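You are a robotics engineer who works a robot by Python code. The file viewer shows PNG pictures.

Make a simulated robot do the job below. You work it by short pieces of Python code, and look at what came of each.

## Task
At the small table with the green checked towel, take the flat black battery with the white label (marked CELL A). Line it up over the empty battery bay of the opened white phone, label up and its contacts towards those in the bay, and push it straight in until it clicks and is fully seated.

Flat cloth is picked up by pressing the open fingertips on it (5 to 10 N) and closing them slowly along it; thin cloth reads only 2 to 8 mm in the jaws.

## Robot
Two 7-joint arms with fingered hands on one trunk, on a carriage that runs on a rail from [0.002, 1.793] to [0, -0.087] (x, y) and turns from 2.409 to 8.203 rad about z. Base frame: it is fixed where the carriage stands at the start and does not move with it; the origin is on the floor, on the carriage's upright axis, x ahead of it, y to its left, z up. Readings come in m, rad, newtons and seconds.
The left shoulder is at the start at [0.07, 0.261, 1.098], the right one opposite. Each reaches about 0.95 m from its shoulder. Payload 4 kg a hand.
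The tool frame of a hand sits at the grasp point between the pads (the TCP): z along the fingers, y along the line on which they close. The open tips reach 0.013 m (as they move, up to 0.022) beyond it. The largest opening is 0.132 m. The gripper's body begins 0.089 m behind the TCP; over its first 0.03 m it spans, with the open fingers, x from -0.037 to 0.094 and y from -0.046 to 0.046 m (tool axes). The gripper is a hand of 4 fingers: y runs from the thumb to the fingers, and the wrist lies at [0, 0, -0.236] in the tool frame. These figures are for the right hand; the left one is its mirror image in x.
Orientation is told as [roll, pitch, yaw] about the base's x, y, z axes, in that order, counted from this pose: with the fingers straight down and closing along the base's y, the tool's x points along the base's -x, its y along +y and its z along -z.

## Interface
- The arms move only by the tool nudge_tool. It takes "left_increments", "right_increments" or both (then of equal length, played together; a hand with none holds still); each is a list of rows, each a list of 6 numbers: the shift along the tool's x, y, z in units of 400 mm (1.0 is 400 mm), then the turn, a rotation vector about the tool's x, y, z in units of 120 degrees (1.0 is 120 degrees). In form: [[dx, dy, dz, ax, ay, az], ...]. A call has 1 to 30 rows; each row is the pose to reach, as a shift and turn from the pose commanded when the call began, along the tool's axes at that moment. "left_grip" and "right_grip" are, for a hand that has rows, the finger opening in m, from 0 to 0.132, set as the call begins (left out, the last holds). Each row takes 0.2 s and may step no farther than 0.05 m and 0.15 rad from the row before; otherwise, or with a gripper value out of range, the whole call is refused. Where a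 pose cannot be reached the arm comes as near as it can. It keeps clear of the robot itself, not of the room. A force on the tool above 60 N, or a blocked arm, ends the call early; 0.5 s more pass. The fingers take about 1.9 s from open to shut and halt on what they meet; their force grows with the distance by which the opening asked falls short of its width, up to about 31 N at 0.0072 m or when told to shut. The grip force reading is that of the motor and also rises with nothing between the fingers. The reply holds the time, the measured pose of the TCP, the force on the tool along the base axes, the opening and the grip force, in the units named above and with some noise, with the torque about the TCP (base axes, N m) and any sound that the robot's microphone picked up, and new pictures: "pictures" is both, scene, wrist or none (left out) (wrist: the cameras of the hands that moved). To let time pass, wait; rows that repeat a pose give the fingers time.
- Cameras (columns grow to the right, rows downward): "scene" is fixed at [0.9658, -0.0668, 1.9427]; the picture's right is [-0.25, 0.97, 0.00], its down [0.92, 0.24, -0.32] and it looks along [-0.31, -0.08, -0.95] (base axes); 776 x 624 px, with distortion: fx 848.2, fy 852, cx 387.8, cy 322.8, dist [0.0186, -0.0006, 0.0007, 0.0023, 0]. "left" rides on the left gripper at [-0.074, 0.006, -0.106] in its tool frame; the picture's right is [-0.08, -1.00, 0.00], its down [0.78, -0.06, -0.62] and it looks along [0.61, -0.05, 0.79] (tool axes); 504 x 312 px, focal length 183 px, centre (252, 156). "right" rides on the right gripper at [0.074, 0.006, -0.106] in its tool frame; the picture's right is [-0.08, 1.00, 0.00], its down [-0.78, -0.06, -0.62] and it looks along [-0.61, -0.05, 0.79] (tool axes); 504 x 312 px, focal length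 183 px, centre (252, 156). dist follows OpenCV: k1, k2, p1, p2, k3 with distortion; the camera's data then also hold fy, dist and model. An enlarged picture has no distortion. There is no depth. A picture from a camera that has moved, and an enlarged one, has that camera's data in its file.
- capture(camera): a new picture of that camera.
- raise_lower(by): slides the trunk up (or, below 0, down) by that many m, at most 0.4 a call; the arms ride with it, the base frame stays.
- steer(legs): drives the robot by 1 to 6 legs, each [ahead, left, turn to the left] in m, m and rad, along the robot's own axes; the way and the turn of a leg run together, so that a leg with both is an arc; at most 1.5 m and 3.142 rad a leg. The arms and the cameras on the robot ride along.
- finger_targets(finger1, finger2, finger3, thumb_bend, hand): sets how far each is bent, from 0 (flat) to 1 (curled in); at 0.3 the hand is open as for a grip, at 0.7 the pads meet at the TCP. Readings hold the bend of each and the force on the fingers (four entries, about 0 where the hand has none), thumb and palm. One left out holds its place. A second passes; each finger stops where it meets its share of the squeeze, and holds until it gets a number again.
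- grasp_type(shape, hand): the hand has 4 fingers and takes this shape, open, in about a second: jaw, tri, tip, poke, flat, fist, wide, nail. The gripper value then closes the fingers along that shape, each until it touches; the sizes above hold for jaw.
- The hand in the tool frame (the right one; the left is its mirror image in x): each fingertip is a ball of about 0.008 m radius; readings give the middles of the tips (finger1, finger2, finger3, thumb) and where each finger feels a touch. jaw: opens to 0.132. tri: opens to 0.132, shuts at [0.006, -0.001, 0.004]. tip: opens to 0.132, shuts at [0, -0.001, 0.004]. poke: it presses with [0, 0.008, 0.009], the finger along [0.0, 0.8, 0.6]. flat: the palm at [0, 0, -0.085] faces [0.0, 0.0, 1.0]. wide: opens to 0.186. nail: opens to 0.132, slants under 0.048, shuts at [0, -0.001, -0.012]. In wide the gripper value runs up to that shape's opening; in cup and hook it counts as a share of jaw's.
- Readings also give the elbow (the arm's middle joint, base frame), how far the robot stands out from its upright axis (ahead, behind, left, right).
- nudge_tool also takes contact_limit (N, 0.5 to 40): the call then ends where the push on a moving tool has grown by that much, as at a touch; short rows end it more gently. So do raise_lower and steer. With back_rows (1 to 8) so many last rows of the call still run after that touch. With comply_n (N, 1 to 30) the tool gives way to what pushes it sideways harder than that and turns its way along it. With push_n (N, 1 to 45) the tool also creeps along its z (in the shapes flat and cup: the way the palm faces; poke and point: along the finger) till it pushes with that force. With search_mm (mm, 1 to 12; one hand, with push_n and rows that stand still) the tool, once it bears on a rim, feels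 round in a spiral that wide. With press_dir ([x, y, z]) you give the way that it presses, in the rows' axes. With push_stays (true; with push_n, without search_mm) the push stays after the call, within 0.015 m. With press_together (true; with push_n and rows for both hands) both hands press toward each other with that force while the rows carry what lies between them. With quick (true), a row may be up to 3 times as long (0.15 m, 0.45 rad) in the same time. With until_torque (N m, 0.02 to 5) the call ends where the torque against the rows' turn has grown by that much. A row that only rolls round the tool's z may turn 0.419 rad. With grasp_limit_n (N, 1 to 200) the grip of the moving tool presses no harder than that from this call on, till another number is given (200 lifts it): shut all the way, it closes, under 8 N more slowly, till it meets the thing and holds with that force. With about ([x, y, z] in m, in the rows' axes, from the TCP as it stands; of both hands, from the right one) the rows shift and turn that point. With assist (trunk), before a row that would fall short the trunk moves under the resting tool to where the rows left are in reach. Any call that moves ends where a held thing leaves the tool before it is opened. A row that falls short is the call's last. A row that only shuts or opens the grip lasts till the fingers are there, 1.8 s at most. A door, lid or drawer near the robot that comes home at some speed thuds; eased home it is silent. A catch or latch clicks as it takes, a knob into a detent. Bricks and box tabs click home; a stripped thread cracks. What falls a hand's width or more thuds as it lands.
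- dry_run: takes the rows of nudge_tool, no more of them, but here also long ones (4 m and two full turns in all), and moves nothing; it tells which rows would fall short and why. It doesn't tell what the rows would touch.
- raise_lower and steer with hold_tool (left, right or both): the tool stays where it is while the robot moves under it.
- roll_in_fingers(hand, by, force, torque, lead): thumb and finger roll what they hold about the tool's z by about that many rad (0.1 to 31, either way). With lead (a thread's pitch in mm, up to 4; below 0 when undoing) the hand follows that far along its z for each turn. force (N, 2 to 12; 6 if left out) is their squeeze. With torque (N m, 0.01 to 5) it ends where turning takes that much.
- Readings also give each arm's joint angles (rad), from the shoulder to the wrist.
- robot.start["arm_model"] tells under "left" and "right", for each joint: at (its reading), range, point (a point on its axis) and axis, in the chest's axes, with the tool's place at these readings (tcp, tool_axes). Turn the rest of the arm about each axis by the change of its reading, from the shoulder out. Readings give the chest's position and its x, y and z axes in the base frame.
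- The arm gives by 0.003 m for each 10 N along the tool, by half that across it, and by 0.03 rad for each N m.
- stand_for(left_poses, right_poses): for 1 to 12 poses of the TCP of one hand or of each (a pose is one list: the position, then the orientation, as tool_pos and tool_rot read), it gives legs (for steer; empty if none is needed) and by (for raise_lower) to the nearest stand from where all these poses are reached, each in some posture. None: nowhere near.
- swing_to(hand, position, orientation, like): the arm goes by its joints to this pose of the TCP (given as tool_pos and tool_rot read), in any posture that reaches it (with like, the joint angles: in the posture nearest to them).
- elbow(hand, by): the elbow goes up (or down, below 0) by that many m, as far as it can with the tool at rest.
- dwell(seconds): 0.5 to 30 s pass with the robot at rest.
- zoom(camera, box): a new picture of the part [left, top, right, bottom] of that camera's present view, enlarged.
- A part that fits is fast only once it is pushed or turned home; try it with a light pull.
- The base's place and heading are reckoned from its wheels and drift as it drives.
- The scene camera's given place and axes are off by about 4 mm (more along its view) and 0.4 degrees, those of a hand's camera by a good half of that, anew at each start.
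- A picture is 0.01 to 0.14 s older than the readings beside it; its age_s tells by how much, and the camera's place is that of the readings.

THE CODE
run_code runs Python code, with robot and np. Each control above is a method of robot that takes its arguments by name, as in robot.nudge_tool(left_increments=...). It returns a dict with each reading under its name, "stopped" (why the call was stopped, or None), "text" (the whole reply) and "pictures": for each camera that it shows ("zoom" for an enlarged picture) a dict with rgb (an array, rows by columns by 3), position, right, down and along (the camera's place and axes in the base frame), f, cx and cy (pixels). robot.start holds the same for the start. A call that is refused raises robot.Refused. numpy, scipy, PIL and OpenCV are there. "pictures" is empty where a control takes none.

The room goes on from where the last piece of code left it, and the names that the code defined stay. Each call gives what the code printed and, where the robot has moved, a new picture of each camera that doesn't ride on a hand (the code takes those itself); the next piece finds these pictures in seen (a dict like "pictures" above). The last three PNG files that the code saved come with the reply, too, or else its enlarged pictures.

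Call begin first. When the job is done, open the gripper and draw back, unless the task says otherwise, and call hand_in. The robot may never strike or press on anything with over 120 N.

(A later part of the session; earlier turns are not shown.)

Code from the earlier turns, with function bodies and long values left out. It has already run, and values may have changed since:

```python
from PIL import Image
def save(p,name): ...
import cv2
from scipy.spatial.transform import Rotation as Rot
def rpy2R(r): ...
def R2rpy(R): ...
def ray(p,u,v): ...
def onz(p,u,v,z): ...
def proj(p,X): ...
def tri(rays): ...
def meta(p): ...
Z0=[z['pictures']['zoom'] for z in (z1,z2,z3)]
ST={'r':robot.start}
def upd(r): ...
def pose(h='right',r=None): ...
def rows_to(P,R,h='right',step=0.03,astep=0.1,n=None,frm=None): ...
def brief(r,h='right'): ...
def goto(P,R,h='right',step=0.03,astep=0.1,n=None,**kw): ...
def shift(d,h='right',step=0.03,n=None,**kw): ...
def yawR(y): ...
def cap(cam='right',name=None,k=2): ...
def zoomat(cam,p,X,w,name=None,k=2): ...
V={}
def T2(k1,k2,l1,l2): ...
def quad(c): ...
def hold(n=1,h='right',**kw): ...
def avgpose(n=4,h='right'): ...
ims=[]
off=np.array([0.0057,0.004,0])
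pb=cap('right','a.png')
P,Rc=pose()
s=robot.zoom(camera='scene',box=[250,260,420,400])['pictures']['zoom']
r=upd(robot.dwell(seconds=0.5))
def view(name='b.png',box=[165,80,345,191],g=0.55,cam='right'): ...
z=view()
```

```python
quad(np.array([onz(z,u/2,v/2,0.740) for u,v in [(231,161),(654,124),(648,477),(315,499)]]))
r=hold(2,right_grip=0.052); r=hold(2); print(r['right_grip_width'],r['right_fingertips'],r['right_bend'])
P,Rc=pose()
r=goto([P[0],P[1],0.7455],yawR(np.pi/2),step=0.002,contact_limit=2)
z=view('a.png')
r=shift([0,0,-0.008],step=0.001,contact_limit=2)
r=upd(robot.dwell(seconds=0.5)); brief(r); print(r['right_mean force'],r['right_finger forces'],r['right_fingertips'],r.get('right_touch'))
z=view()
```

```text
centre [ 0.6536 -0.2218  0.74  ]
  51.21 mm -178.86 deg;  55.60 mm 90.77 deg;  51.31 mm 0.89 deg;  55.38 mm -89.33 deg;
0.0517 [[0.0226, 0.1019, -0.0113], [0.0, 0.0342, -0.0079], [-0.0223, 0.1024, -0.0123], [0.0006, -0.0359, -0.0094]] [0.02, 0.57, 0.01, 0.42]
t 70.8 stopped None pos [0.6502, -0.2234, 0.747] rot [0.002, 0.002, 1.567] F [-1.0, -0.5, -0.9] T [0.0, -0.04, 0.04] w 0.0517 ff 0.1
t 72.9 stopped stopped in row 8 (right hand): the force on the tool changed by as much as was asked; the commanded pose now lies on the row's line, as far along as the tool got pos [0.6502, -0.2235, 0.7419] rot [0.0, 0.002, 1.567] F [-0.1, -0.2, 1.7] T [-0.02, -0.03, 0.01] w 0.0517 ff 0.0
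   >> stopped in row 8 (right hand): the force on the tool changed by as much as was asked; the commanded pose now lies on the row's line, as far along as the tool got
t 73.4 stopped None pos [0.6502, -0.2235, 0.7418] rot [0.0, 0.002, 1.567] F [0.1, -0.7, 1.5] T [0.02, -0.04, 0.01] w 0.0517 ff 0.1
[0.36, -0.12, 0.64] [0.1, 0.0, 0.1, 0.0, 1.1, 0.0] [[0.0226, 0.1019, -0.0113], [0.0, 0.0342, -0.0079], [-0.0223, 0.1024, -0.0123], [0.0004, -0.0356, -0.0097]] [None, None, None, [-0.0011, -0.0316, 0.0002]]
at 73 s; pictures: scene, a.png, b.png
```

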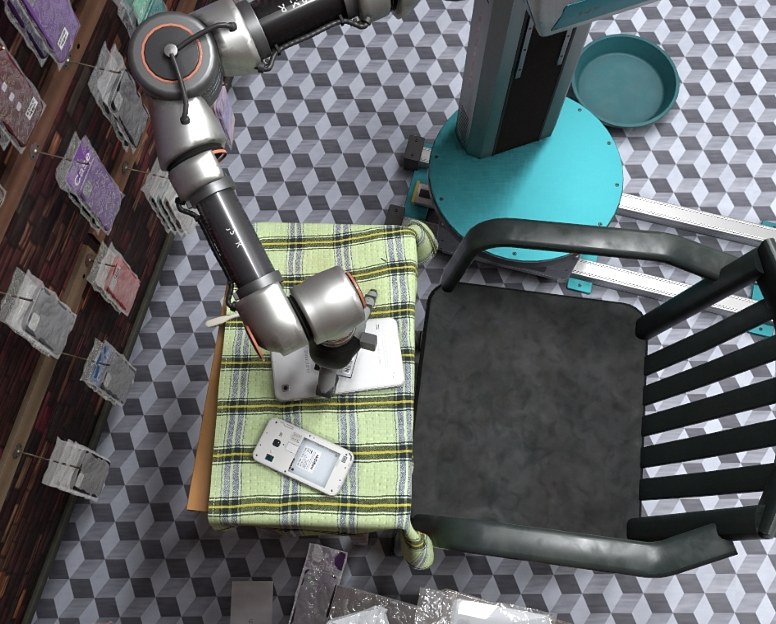

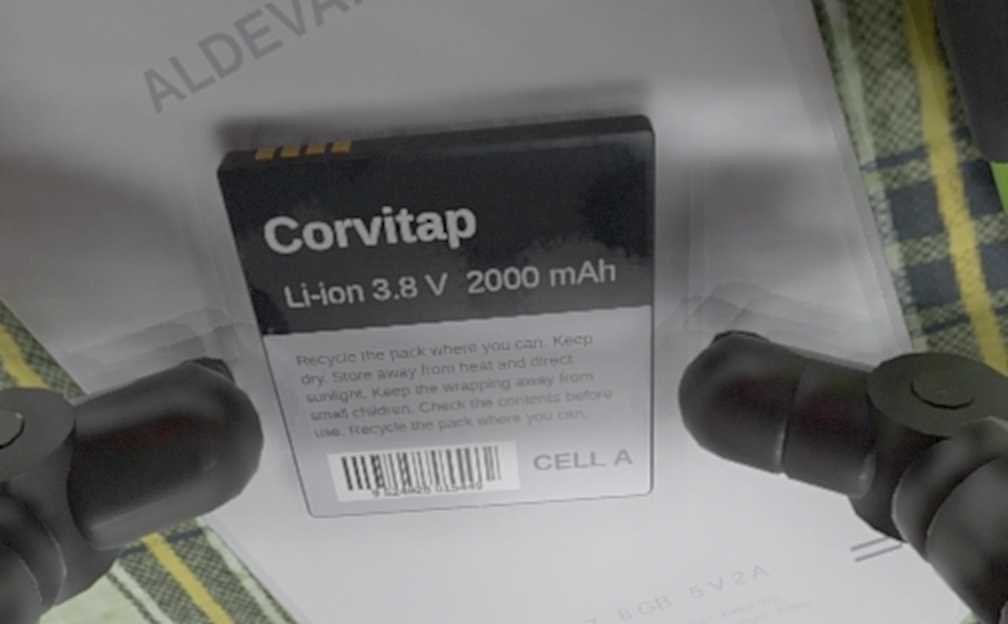

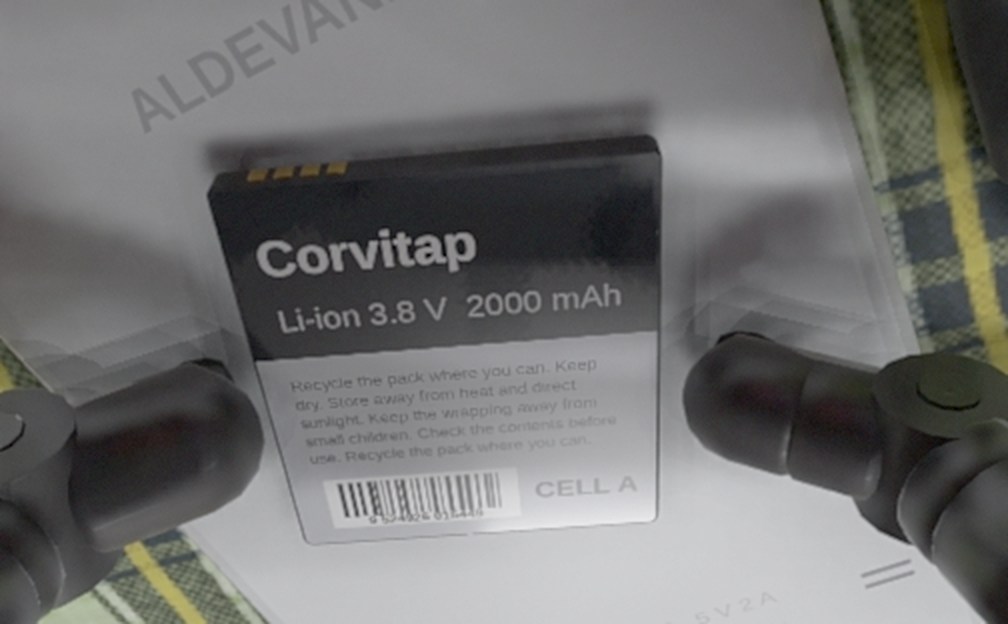

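```python
def fing(r): print('   mean',r.get('right_mean force'),'ff',r['right_finger forces'],'tips',r['right_fingertips'][1],r['right_fingertips'][3],'touch',r.get('right_touch'),'bend',r['right_bend'])
r=hold(2,right_grip=0.048); brief(r); fing(r)
r=hold(8,push_n=3); brief(r); fing(r)
z=view()
```

```text
t 74.3 stopped None pos [0.6502, -0.2235, 0.7414] rot [0.002, 0.002, 1.567] F [-0.6, -0.2, -0.5] T [-0.01, -0.01, 0.03] w 0.0462 ff 0.0
   mean [-0.01, -0.18, 0.42] ff [0.1, 1.6, 0.0, 0.1, 1.6, 0.0] tips [0.0008, 0.029, -0.0105] [0.0, -0.0323, -0.012] touch [None, [-0.0048, 0.0245, -0.0034], None, [0.0048, -0.0258, -0.002]] bend [0.06, 0.61, 0.07, 0.42]
t 76.3 stopped None pos [0.6507, -0.2237, 0.7385] rot [0.0, 0.002, 1.567] F [-0.2, -1.4, 4.6] T [-0.03, -0.01, 0.03] w 0.0483 ff 0.0
   mean [0.05, 0.1, 2.07] ff [0.0, 2.2, 0.0, 0.0, 2.6, 0.1] tips [-0.0002, 0.0318, -0.0111] [0.0014, -0.0342, -0.0124] touch [None, [-0.0024, 0.0279, -0.0041], None, [-0.0006, -0.0277, -0.0031]] bend [0.01, 0.59, 0.01, 0.42]
at 76 s; pictures: scene, b.png
```

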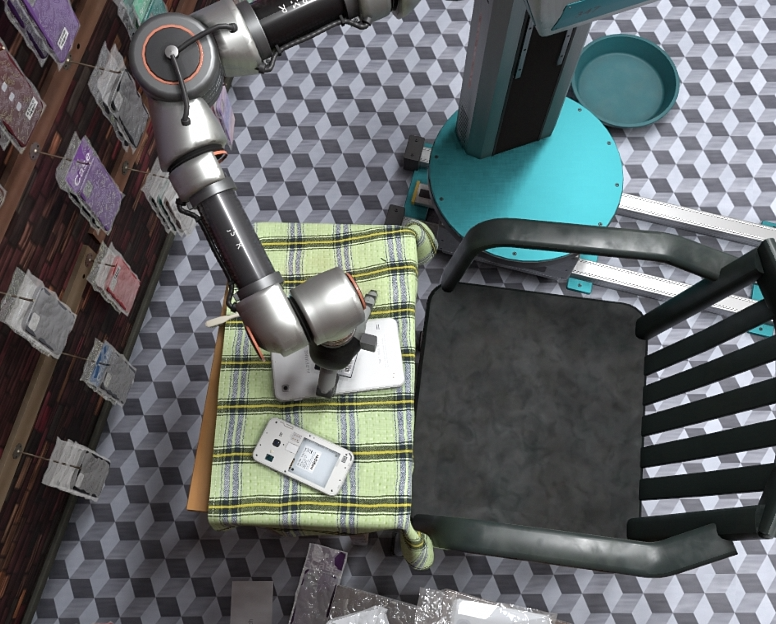

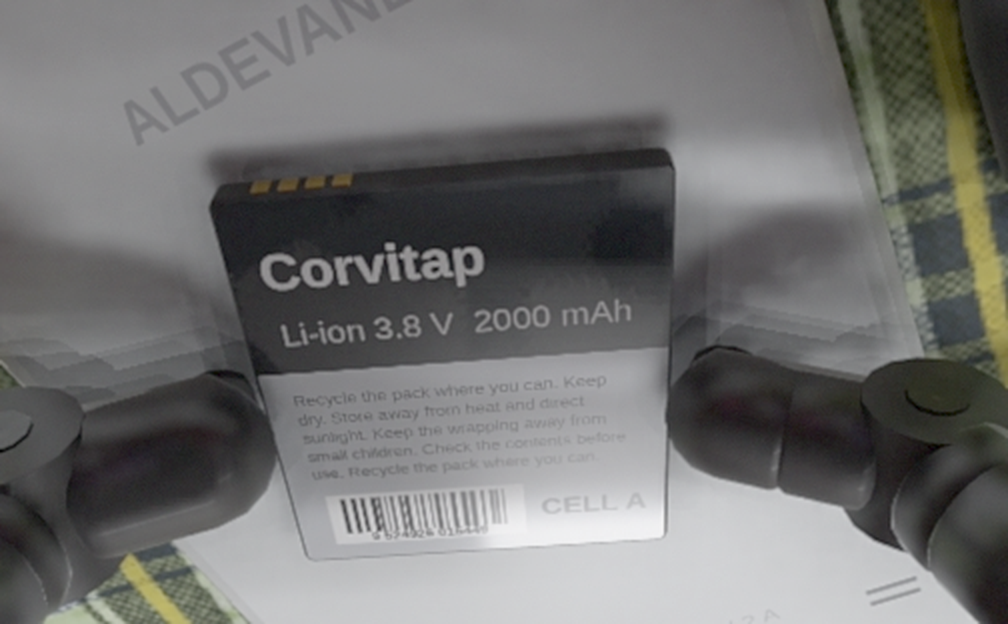

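```python
r=hold(3,right_grip=0.0,grasp_limit_n=5,push_n=3); brief(r); fing(r)
r=upd(robot.dwell(seconds=0.5)); brief(r); fing(r)
z=view()
```

```text
t 77.4 stopped None pos [0.6507, -0.2235, 0.7384] rot [0.002, 0.002, 1.567] F [0.7, 0.0, 3.2] T [0.03, 0.02, -0.02] w 0.0468 ff 4.7
   mean [-0.11, -0.13, 2.83] ff [0.1, 3.9, 0.0, 0.1, 3.8, 0.1] tips [-0.0007, 0.03, -0.0118] [-0.0008, -0.0331, -0.0114] touch [None, [0.0005, 0.0241, -0.0073], None, [-0.0003, -0.0259, -0.0071]] bend [0.1, 0.61, 0.11, 0.42]
t 78.0 stopped None pos [0.6506, -0.2235, 0.7385] rot [0.002, 0.002, 1.567] F [0.6, 1.2, 3.3] T [0.0, 0.07, 0.01] w 0.0468 ff 5.3
   mean [0.63, -0.11, 3.08] ff [0.0, 3.7, 0.0, 0.0, 3.9, 0.1] tips [-0.0007, 0.03, -0.0118] [-0.0008, -0.0331, -0.0114] touch [None, [0.0001, 0.0248, -0.0068], None, [0.0005, -0.0263, -0.0071]] bend [0.16, 0.61, 0.18, 0.42]
at 78 s; pictures: scene, b.png
```

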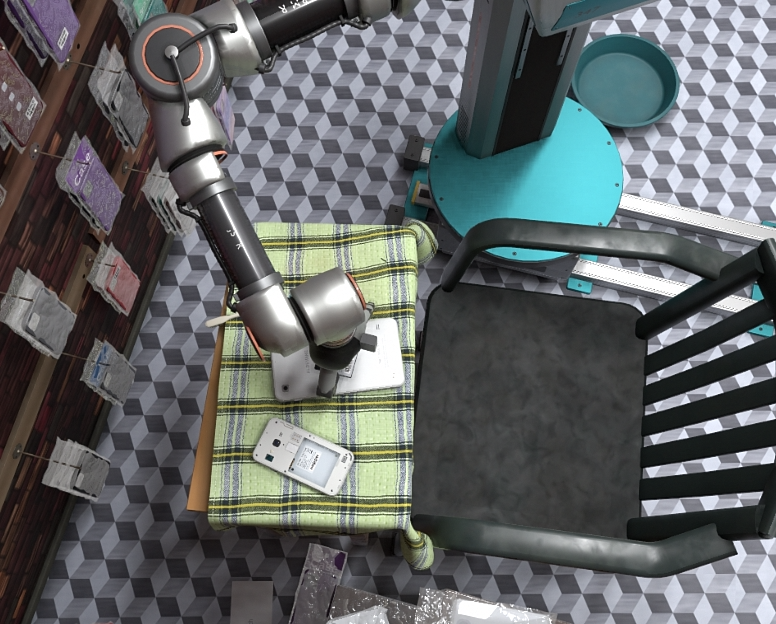

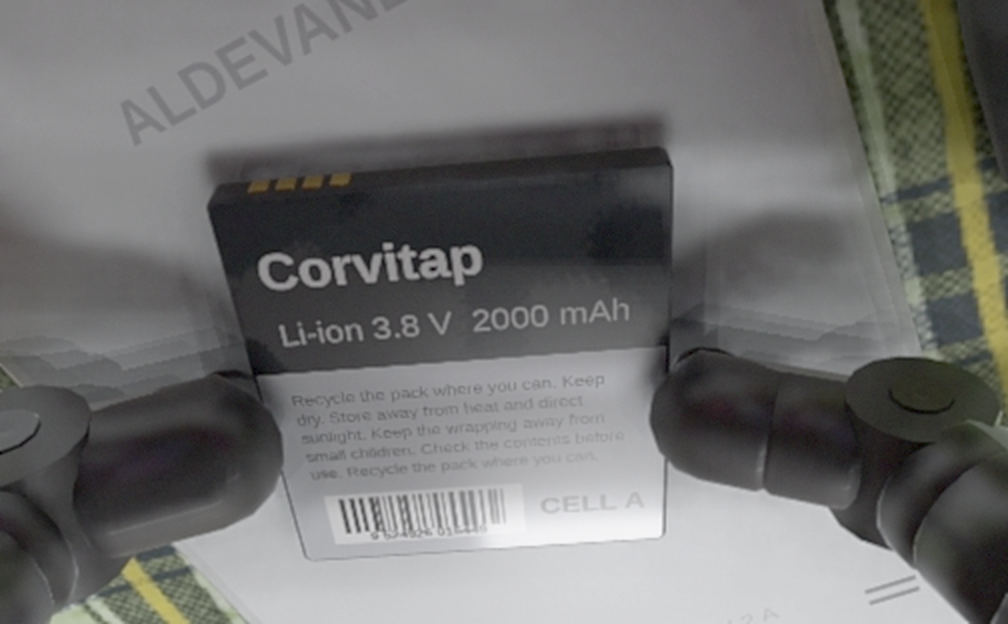

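```python
print(ST['r']['right_fingertips'])
r=shift([0,0,0.008],step=0.002); fing(r); print(r['right_fingertips'])
r=upd(robot.dwell(seconds=0.5)); brief(r); fing(r); print(r['right_fingertips'])
z=view(); pb=cap('right','a.png')
```

```text
[[0.023, 0.0877, -0.001], [-0.0007, 0.03, -0.0118], [-0.0225, 0.0858, 0.0], [-0.0008, -0.0331, -0.0114]]
t 79.2 stopped None pos [0.6518, -0.2245, 0.7441] rot [0.002, 0.002, 1.567] F [0.8, -0.8, -0.5] T [0.01, -0.01, 0.02] w 0.0414 ff 5.0
   mean None ff [0.1, 4.6, 0.0, 0.0, 4.4, 0.0] tips [0.0002, 0.0293, -0.0095] [0.0, -0.0328, -0.0116] touch [None, [-0.0009, 0.0255, -0.0025], None, [0.0005, -0.0261, -0.0043]] bend [0.18, 0.61, 0.22, 0.42]
[[0.0234, 0.0853, 0.0], [0.0002, 0.0293, -0.0095], [-0.0231, 0.0823, 0.0019], [0.0, -0.0328, -0.0116]]
t 79.7 stopped None pos [0.6518, -0.2244, 0.7441] rot [0.002, 0.002, 1.567] F [0.0, -0.2, -0.5] T [-0.02, 0.02, -0.02] w 0.0414 ff 5.2
   mean [-0.03, -0.2, -0.06] ff [0.0, 4.6, 0.0, 0.0, 4.4, 0.1] tips [0.0002, 0.0293, -0.0095] [0.0, -0.0328, -0.0116] touch [None, [-0.0008, 0.0254, -0.004], None, [0.0011, -0.0265, -0.0038]] bend [0.18, 0.61, 0.22, 0.42]
[[0.0234, 0.0853, 0.0], [0.0002, 0.0293, -0.0095], [-0.0231, 0.0823, 0.0019], [0.0, -0.0328, -0.0116]]
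at 80 s; pictures: scene, b.png, a.png
```

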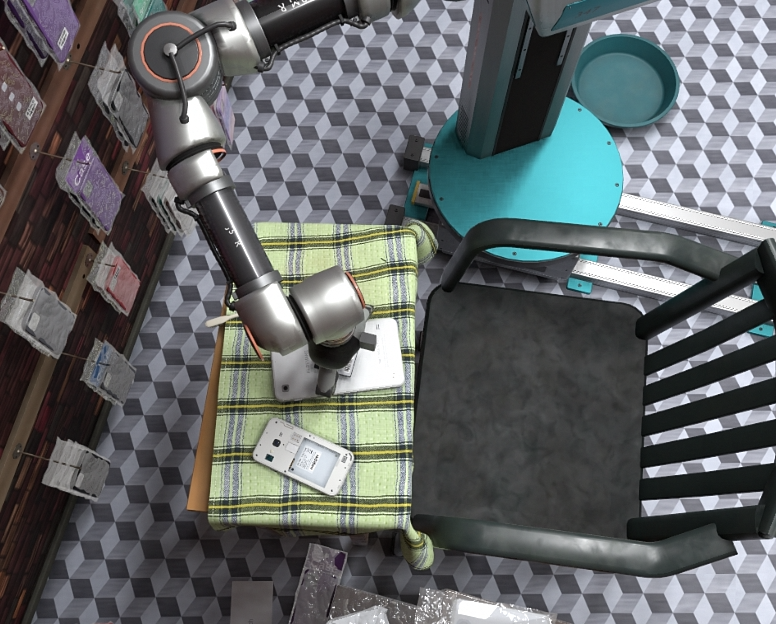

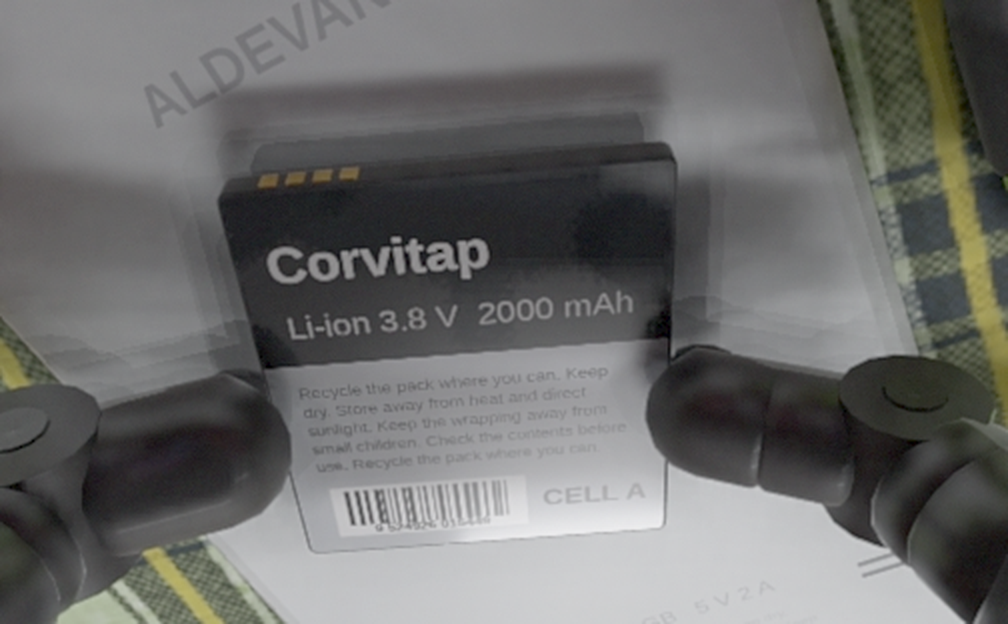

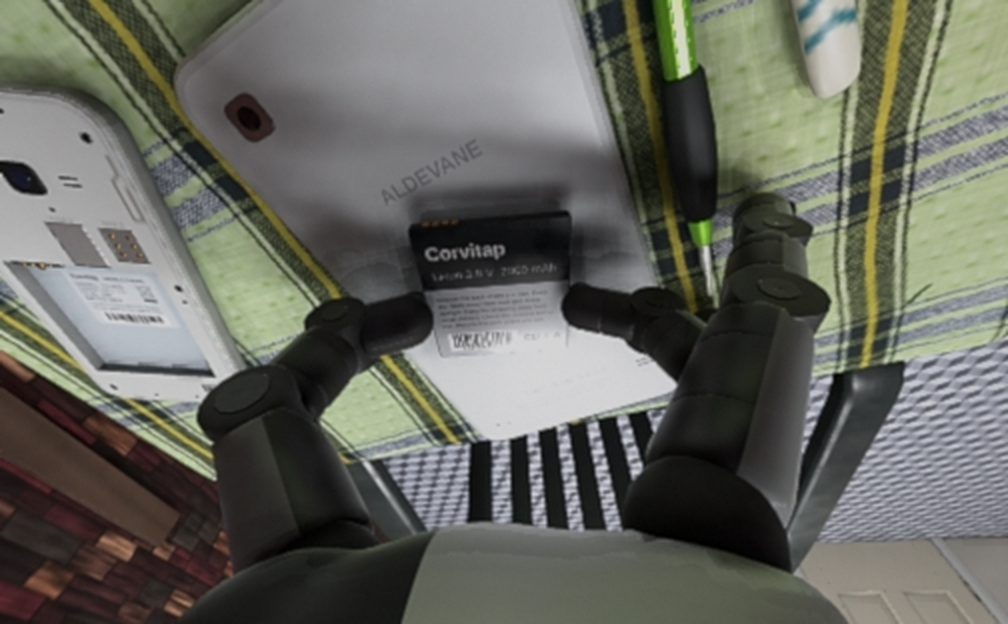

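```python
r=upd(robot.finger_targets(finger1=0.0,finger3=0.0,hand='right')); brief(r); fing(r); print(r['right_fingertips'],r['right_shape'])
r=upd(robot.dwell(seconds=1.0)); brief(r); fing(r); print(r['right_fingertips'])
z=view(); pb=cap('right','a.png')
```

```text
t 80.6 stopped None pos [0.6518, -0.2244, 0.7441] rot [0.002, 0.002, 1.567] F [0.6, -0.8, 0.0] T [0.01, 0.0, 0.01] w 0.1072 ff 5.0
   mean [-0.13, -0.05, -0.38] ff [0.1, 4.9, 0.1, 0.0, 4.8, 0.0] tips [0.0002, 0.0293, -0.0095] [0.0, -0.0328, -0.0116] touch [None, [-0.0006, 0.0245, -0.0035], None, [0.0007, -0.0264, -0.0024]] bend [0.15, 0.61, 0.12, 0.42]
[[0.0226, 0.0876, 0.0004], [0.0002, 0.0293, -0.0095], [-0.0232, 0.091, -0.004], [0.0, -0.0328, -0.0116]] fingers
t 81.6 stopped None pos [0.6518, -0.2244, 0.7441] rot [0.002, 0.002, 1.567] F [-0.6, 0.9, -0.7] T [0.02, -0.01, 0.0] w 0.1082 ff 5.0
   mean [0.43, 0.14, -0.44] ff [0.0, 4.8, 0.0, 0.0, 4.8, 0.0] tips [0.0002, 0.0293, -0.0095] [0.0, -0.0328, -0.0116] touch [None, [-0.0019, 0.0254, -0.0024], None, [0.0008, -0.0262, -0.003]] bend [0.14, 0.61, 0.11, 0.42]
[[0.0233, 0.0894, -0.0012], [0.0002, 0.0293, -0.0095], [-0.0226, 0.0932, -0.0048], [0.0, -0.0328, -0.0116]]
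at 82 s; pictures: scene, b.png, a.png
```

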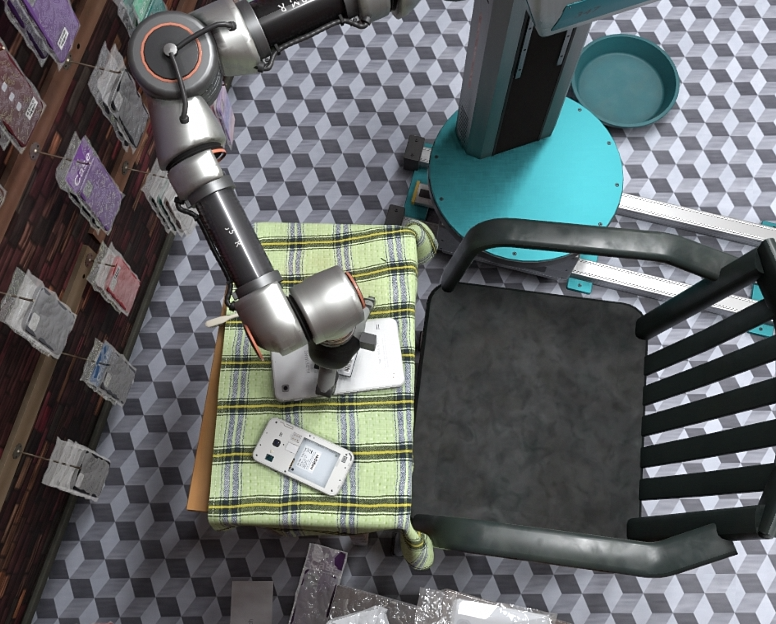

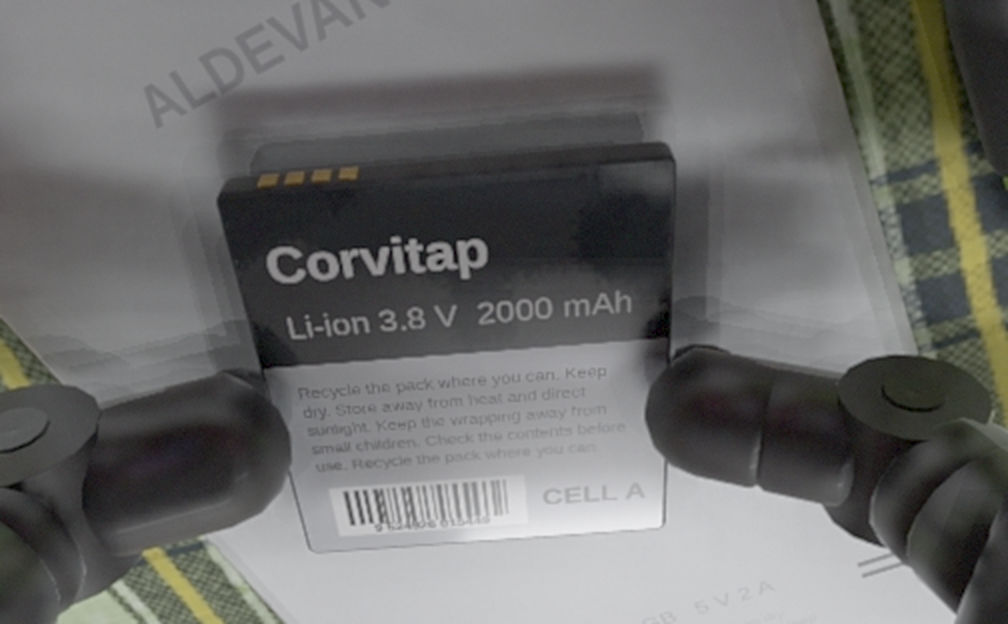

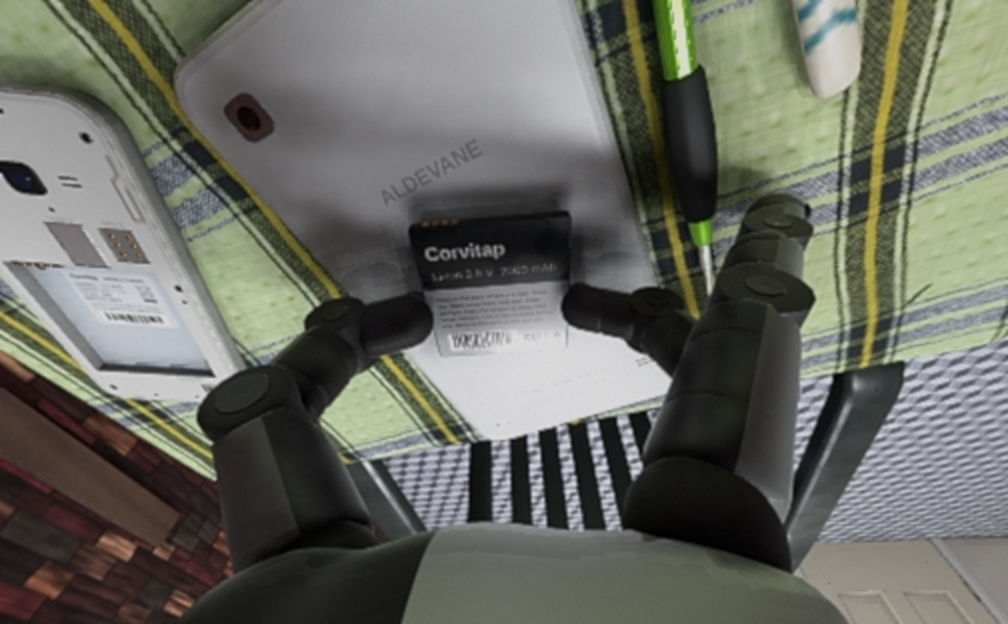

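```python
r=hold(3,right_grip=0.038); brief(r); fing(r); print(r['right_fingertips'],r['right_shape'])
r=upd(robot.dwell(seconds=1.5)); brief(r); fing(r); print(r['right_fingertips'])
z=view()
```

```text
t 82.7 stopped None pos [0.6518, -0.2244, 0.7441] rot [0.002, 0.002, 1.567] F [0.6, -0.5, 0.6] T [-0.01, -0.02, 0.04] w 0.041 ff 4.8
   mean [0.21, 0.07, -0.45] ff [0.0, 5.1, 0.0, 0.1, 5.0, 0.0] tips [-0.0004, 0.0305, -0.0102] [-0.0001, -0.031, -0.012] touch [None, [-0.0016, 0.0261, -0.0033], None, [0.0011, -0.0256, -0.0033]] bend [0.13, 0.61, 0.19, 0.42]
[[0.0233, 0.0916, -0.0031], [-0.0004, 0.0305, -0.0102], [-0.0222, 0.0845, 0.0], [-0.0001, -0.031, -0.012]] nail
t 84.2 stopped None pos [0.6518, -0.2244, 0.7441] rot [0.002, 0.002, 1.567] F [0.4, 0.3, -0.3] T [-0.03, -0.01, 0.02] w 0.0412 ff 5.1
   mean [-0.31, 0.1, -0.24] ff [0.1, 5.3, 0.0, 0.0, 5.1, 0.0] tips [-0.0004, 0.0305, -0.0102] [-0.0001, -0.031, -0.012] touch [None, [-0.0018, 0.026, -0.0027], None, [0.0021, -0.0253, -0.0038]] bend [0.21, 0.61, 0.23, 0.42]
[[0.023, 0.083, 0.0025], [-0.0004, 0.0305, -0.0102], [-0.0237, 0.0827, 0.0012], [-0.0001, -0.031, -0.012]]
at 84 s; pictures: scene, b.png
```

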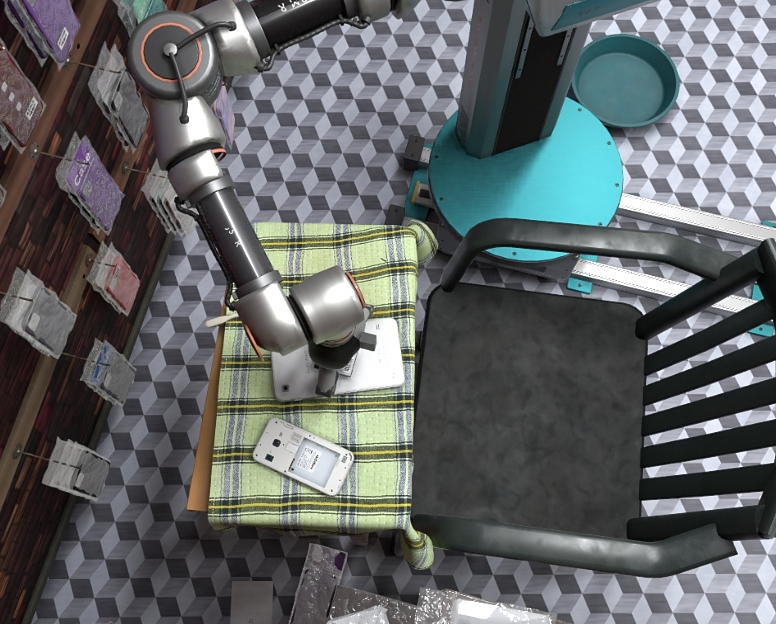

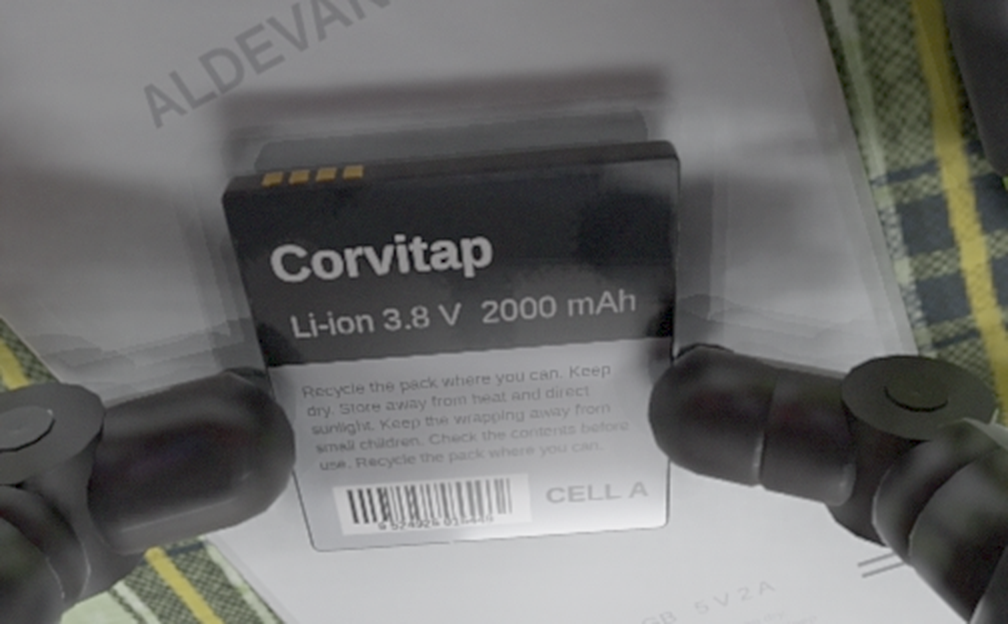

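```python
r=upd(robot.finger_targets(finger1=0.0,finger3=0.0,hand='right'))
r=shift([0,0,0.03],step=0.005); fing(r); print(r['right_fingertips'])
from scipy.ndimage import gaussian_filter, map_coordinates
def projc(p,X):  # pixel centres at integer coords
    return proj(p,X)-0.5
def frame(c,yaw,z):  # object x: across (label right), y: along (label down), z up-negative irrelevant
    ey=np.array([np.cos(yaw),np.sin(yaw),0]); ex=np.array([-np.sin(yaw),np.cos(yaw),0])
    return np.array([c[0],c[1],z]),np.stack([ex,ey,np.cross(ex,ey)],1)
def ortho(p,o,R,W,H,res=1e-4,gray=True,cy=0):
    xs=(np.arange(int(round(W/res)))+0.5)*res-W/2; ys=(np.arange(int(round(H/res)))+0.5)*res-H/2+cy
    X=o+xs[None,:,None]*R[:,0]+ys[:,None,None]*R[:,1]
    uv=projc(p,X).astype(np.float32)
    im=p['rgb'].astype(np.float32)
    if gray: im=im.mean(2)
    return cv2.remap(im,uv[...,0],uv[...,1],cv2.INTER_CUBIC,borderValue=0),xs,ys
def edge(im,xs,ys,axis,guess,rng,win=0.0012,sign=0):
    out=[]
    for a,b in rng:
        if axis==0: prof=im[(ys>a)&(ys<b)].mean(0); t=xs
        else: prof=im[:,(xs>a)&(xs<b)].mean(1); t=ys
        g=np.gradient(gaussian_filter(prof,1.0)); g=np.abs(g) if sign==0 else g*sign
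        m=np.where(np.abs(t-guess)<win)[0]; i=m[np.argmax(g[m])]
        d=0.5*(g[i-1]-g[i+1])/(g[i-1]-2*g[i]+g[i+1]); out.append(1000*(t[i]+d*(t[1]-t[0])))
    return np.round(out,2)
bc=np.array([onz(Z0[1],u,v,0.7443) for u,v in [(260,124),(542,193),(472,442),(187,372)]]).mean(0)
oB,RB=frame(bc,np.radians(90.3),0.7443)
TB,xsB,ysB=ortho(Z0[1],oB,RB,0.064,0.068)
R3=[(-.02,-.012),(-.004,.004),(.012,.02)]
print('bat L',edge(TB,xsB,ysB,0,-.0253,R3,sign=-1),'R',edge(TB,xsB,ysB,0,.0253,R3,sign=1),'T',edge(TB,xsB,ysB,1,-.028,R3,sign=-1),'B',edge(TB,xsB,ysB,1,.028,R3,sign=1),'lab',edge(TB,xsB,ysB,1,-.0045,R3,sign=1),'labB',edge(TB,xsB,ysB,1,.0275,R3,sign=-1),'labL',edge(TB,xsB,ysB,0,-.025,R3[1:],sign=1),'labR',edge(TB,xsB,ysB,0,.025,R3[1:],sign=-1))
yc=np.array([onz(Z0[2],u,v,0.7385) for u,v in [(382,202),(611,306),(512,522),(278,413)]]).mean(0)
oP,RP=frame(yc,np.radians(80.4),0.7385)
TP,xsP,ysP=ortho(Z0[2],oP,RP,0.08,0.10)
print('bay L',edge(TP,xsP,ysP,0,-.0262,R3,sign=-1),'R',edge(TP,xsP,ysP,0,.0262,R3,sign=1),'T',edge(TP,xsP,ysP,1,-.029,[(-.025,-.0235),(-.005,-.002),(.014,.024)],sign=-1),'B',edge(TP,xsP,ysP,1,.029,R3,sign=1))
Image.fromarray(np.clip(TB,0,255).astype(np.uint8)).save('a.png'); Image.fromarray(np.clip(TP,0,255).astype(np.uint8)).save('b.png')
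oP1,RP1=frame([0.8102,-0.2135],np.radians(80.1),0.7335)
TP1,xs1,ys1=ortho(V['p1'][0],oP1,RP1,0.08,0.10)
print('bay1 L',edge(TP1,xs1,ys1,0,-.0262,R3,sign=-1),'R',edge(TP1,xs1,ys1,0,.0262,R3,sign=1),'T',edge(TP1,xs1,ys1,1,-.029,[(-.025,-.0235),(-.005,-.002),(.014,.024)]),'B',edge(TP1,xs1,ys1,1,.029,R3,sign=1))
Image.fromarray(np.clip(TP1*1.5,0,255).astype(np.uint8)).save('c.png')
```

```text
t 86.8 stopped None pos [0.6513, -0.2256, 0.7755] rot [0.001, 0.002, 1.569] F [0.9, 0.1, -0.7] T [-0.01, 0.03, -0.02] w 0.1079 ff 5.4
   mean None ff [0.0, 5.3, 0.0, 0.0, 5.2, 0.0] tips [-0.0004, 0.0305, -0.0102] [-0.0001, -0.031, -0.012] touch [None, [-0.0006, 0.0255, -0.0028], None, [0.0003, -0.0258, -0.003]] bend [0.14, 0.61, 0.13, 0.42]
[[0.0228, 0.0891, -0.0007], [-0.0004, 0.0305, -0.0102], [-0.0232, 0.0934, -0.0036], [-0.0001, -0.031, -0.012]]
bat L [-25.62 -25.63 -25.73] R [25.34 25.28 25.19] T [-28.09 -27.98 -27.91] B [28.29 28.35 28.43] lab [-4.62 -4.55 -4.48] labB [27.34 27.41 27.48] labL [-25.   -25.07] labR [24.85 24.77]
bay L [-26.54 -26.59 -26.65] R [26.35 26.3  26.25] T [-28.96 -28.92 -28.85] B [28.96 29.   29.04]
bay1 L [-26.5  -26.49 -26.45] R [26.78 26.78 26.79] T [-29.1  -29.1  -29.13] B [29.14 29.15 29.16]
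at 87 s; pictures: scene, a.png, b.png, c.png
```

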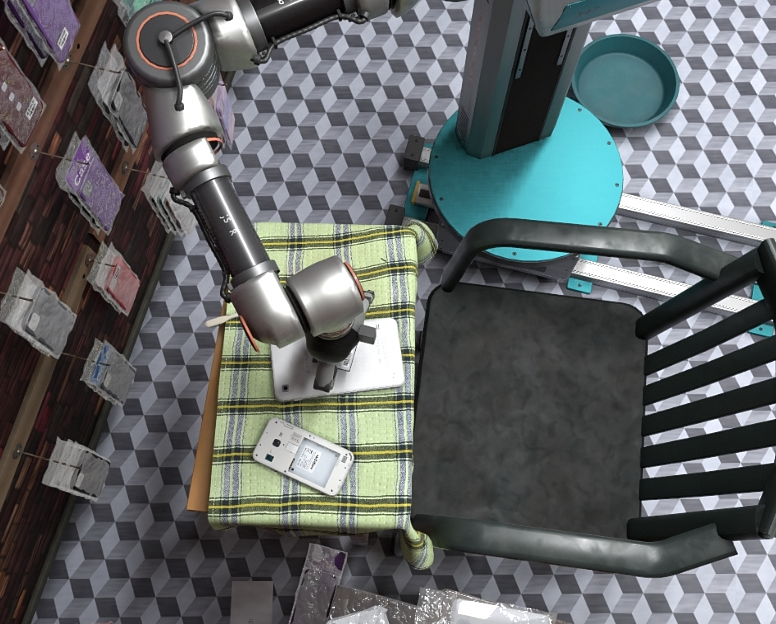

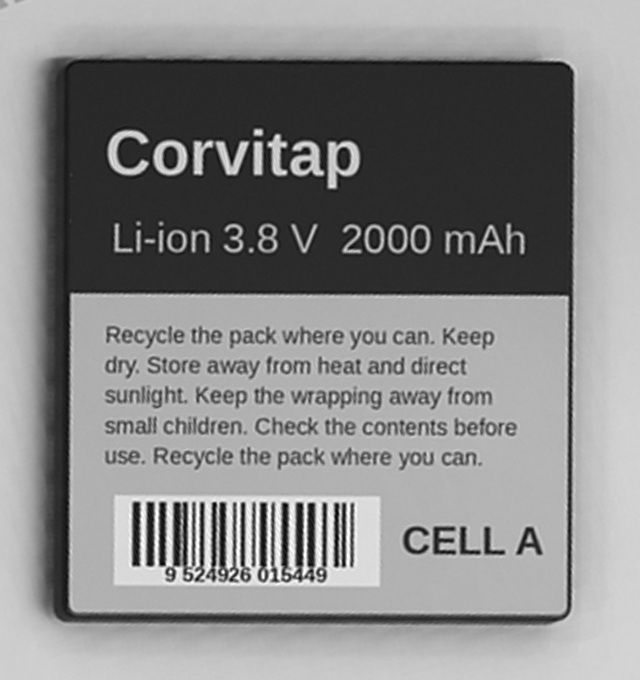

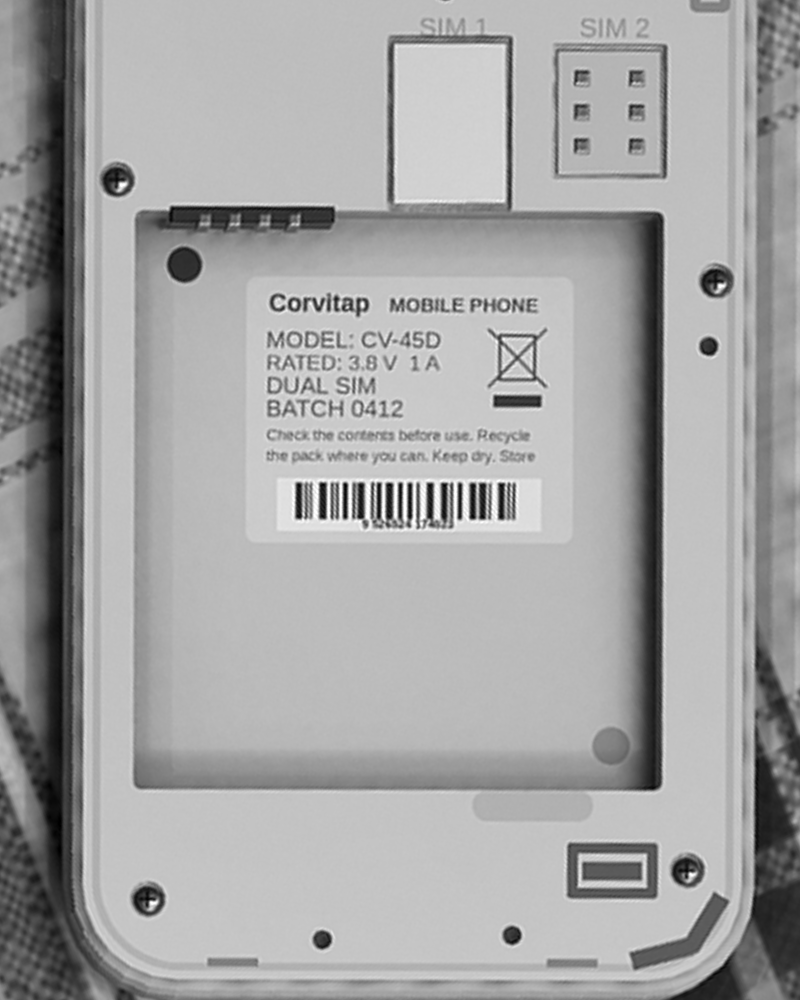

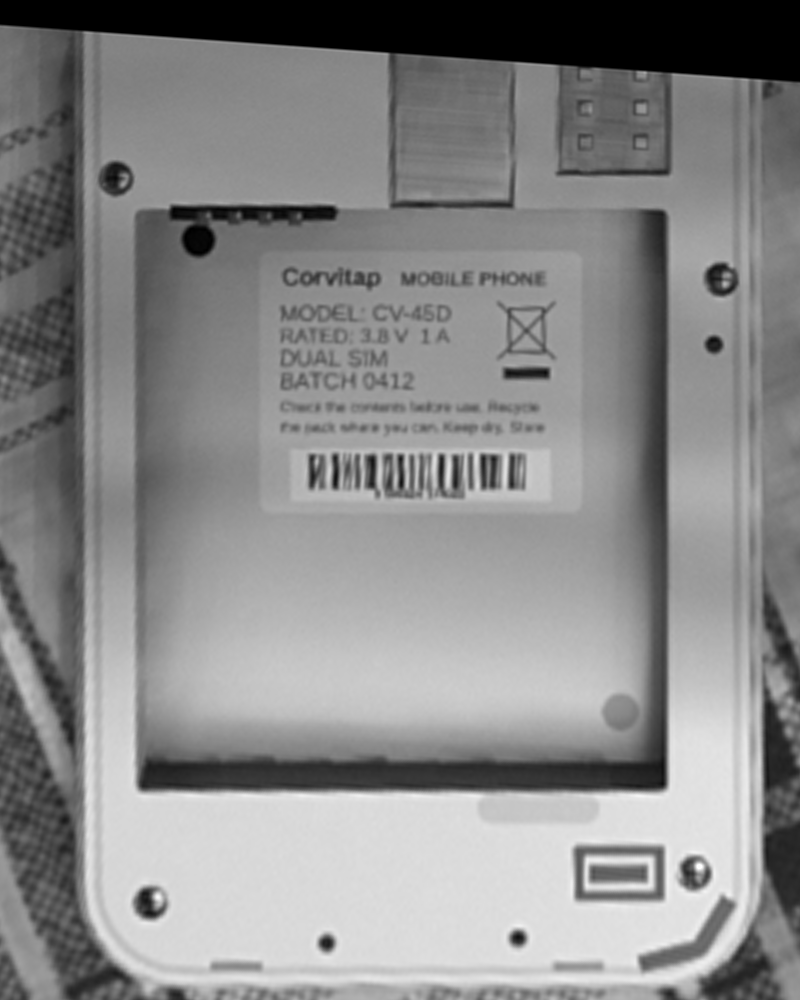

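```python
from scipy.optimize import least_squares
RES=2e-4
oB,RB=frame(oB+RB@np.array([-0.0001,-0.00008,0]),np.radians(90.55),0.7443)
oP,RP=frame(oP+RP@np.array([-0.00015,0.00004,0]),np.radians(80.6),0.7385)
def hp(im,s):
    a=gaussian_filter(im,s)-gaussian_filter(im,4*s)
    return a/np.sqrt(gaussian_filter(a*a,6*s)+ (0.02*gaussian_filter(im,6*s))**2+1e-3)
class Obj:
    def __init__(s,p,o,R,W,H,cy):
        s.W,s.H,s.cy=W,H,cy; s.T,s.xs,s.ys=ortho(p,o,R,W,H,RES,cy=cy); s.X,s.Y=np.meshgrid(s.xs*1000,s.ys*1000)
    def fit(s,p,o,R,mask,free=(0,1,2,3,4,5),scales=(6,3,1.5)):
        free=list(free)
        def po(x):
            q=np.zeros(6); q[free]=x
            return o+R@q[:3]*1e-3, R@Rot.from_rotvec(q[3:]/40).as_matrix()
        x=np.zeros(len(free))
        for sc in scales:
            Th=hp(s.T,sc)[mask]
            def res(x):
                im=ortho(p,*po(x),s.W,s.H,RES,cy=s.cy)[0]; return hp(im,sc)[mask]-Th
            def jac(x):
                return np.stack([(res(x+e*0.08)-res(x-e*0.08))/0.16 for e in np.eye(len(x))],1)
            x=least_squares(res,x,jac,loss='soft_l1',f_scale=0.5,max_nfev=20,xtol=1e-3,ftol=1e-5).x
        o2,R2=po(x); im=ortho(p,o2,R2,s.W,s.H,RES,cy=s.cy)[0]
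        a,b=hp(im,sc),hp(s.T,sc); cc=np.corrcoef(a[mask],b[mask])[0,1]
        vis=np.clip(np.stack([a,b,b],-1)*50+128,0,255); vis[~mask]*=0.5
        return o2,R2,cc,vis.astype(np.uint8)
BAT=Obj(Z0[1],oB,RB,0.056,0.06,0); PH=Obj(Z0[2],oP,RP,0.076,0.15,-0.024)
mB=(np.abs(BAT.X)<23)&(BAT.Y>-23)&(BAT.Y<26)&~((np.abs(BAT.X)>19)&(BAT.Y>-8)&(BAT.Y<24))
def yawof(R): return np.degrees(np.arctan2(R[1,1],R[0,1]))
r=goto([0.8085,-0.2150,0.7755],yawR(np.radians(80.3)),step=0.012,astep=0.03); fing(r)
r=upd(robot.dwell(seconds=0.5)); brief(r)
zA=view('a.png',box=[130,15,370,163]); zB=view('b.png')
Image.fromarray(np.clip(PH.T,0,255).astype(np.uint8)).save('c.png')
```

```text
t 90.0 stopped None pos [0.8084, -0.2144, 0.7736] rot [0.006, -0.005, 1.405] F [0.0, 0.9, -1.4] T [-0.03, 0.01, -0.01] w 0.1079 ff 5.6
   mean None ff [0.0, 5.1, 0.0, 0.0, 5.0, 0.0] tips [-0.0004, 0.0305, -0.0102] [-0.0001, -0.031, -0.012] touch [None, [-0.0005, 0.0259, -0.0032], None, [0.0016, -0.0244, -0.0027]] bend [0.14, 0.61, 0.13, 0.42]
t 90.5 stopped None pos [0.8083, -0.2145, 0.7738] rot [0.004, -0.005, 1.405] F [0.5, -0.6, -0.7] T [0.01, 0.03, 0.0] w 0.1079 ff 5.2
at 91 s; pictures: scene, a.png, b.png, c.png
```

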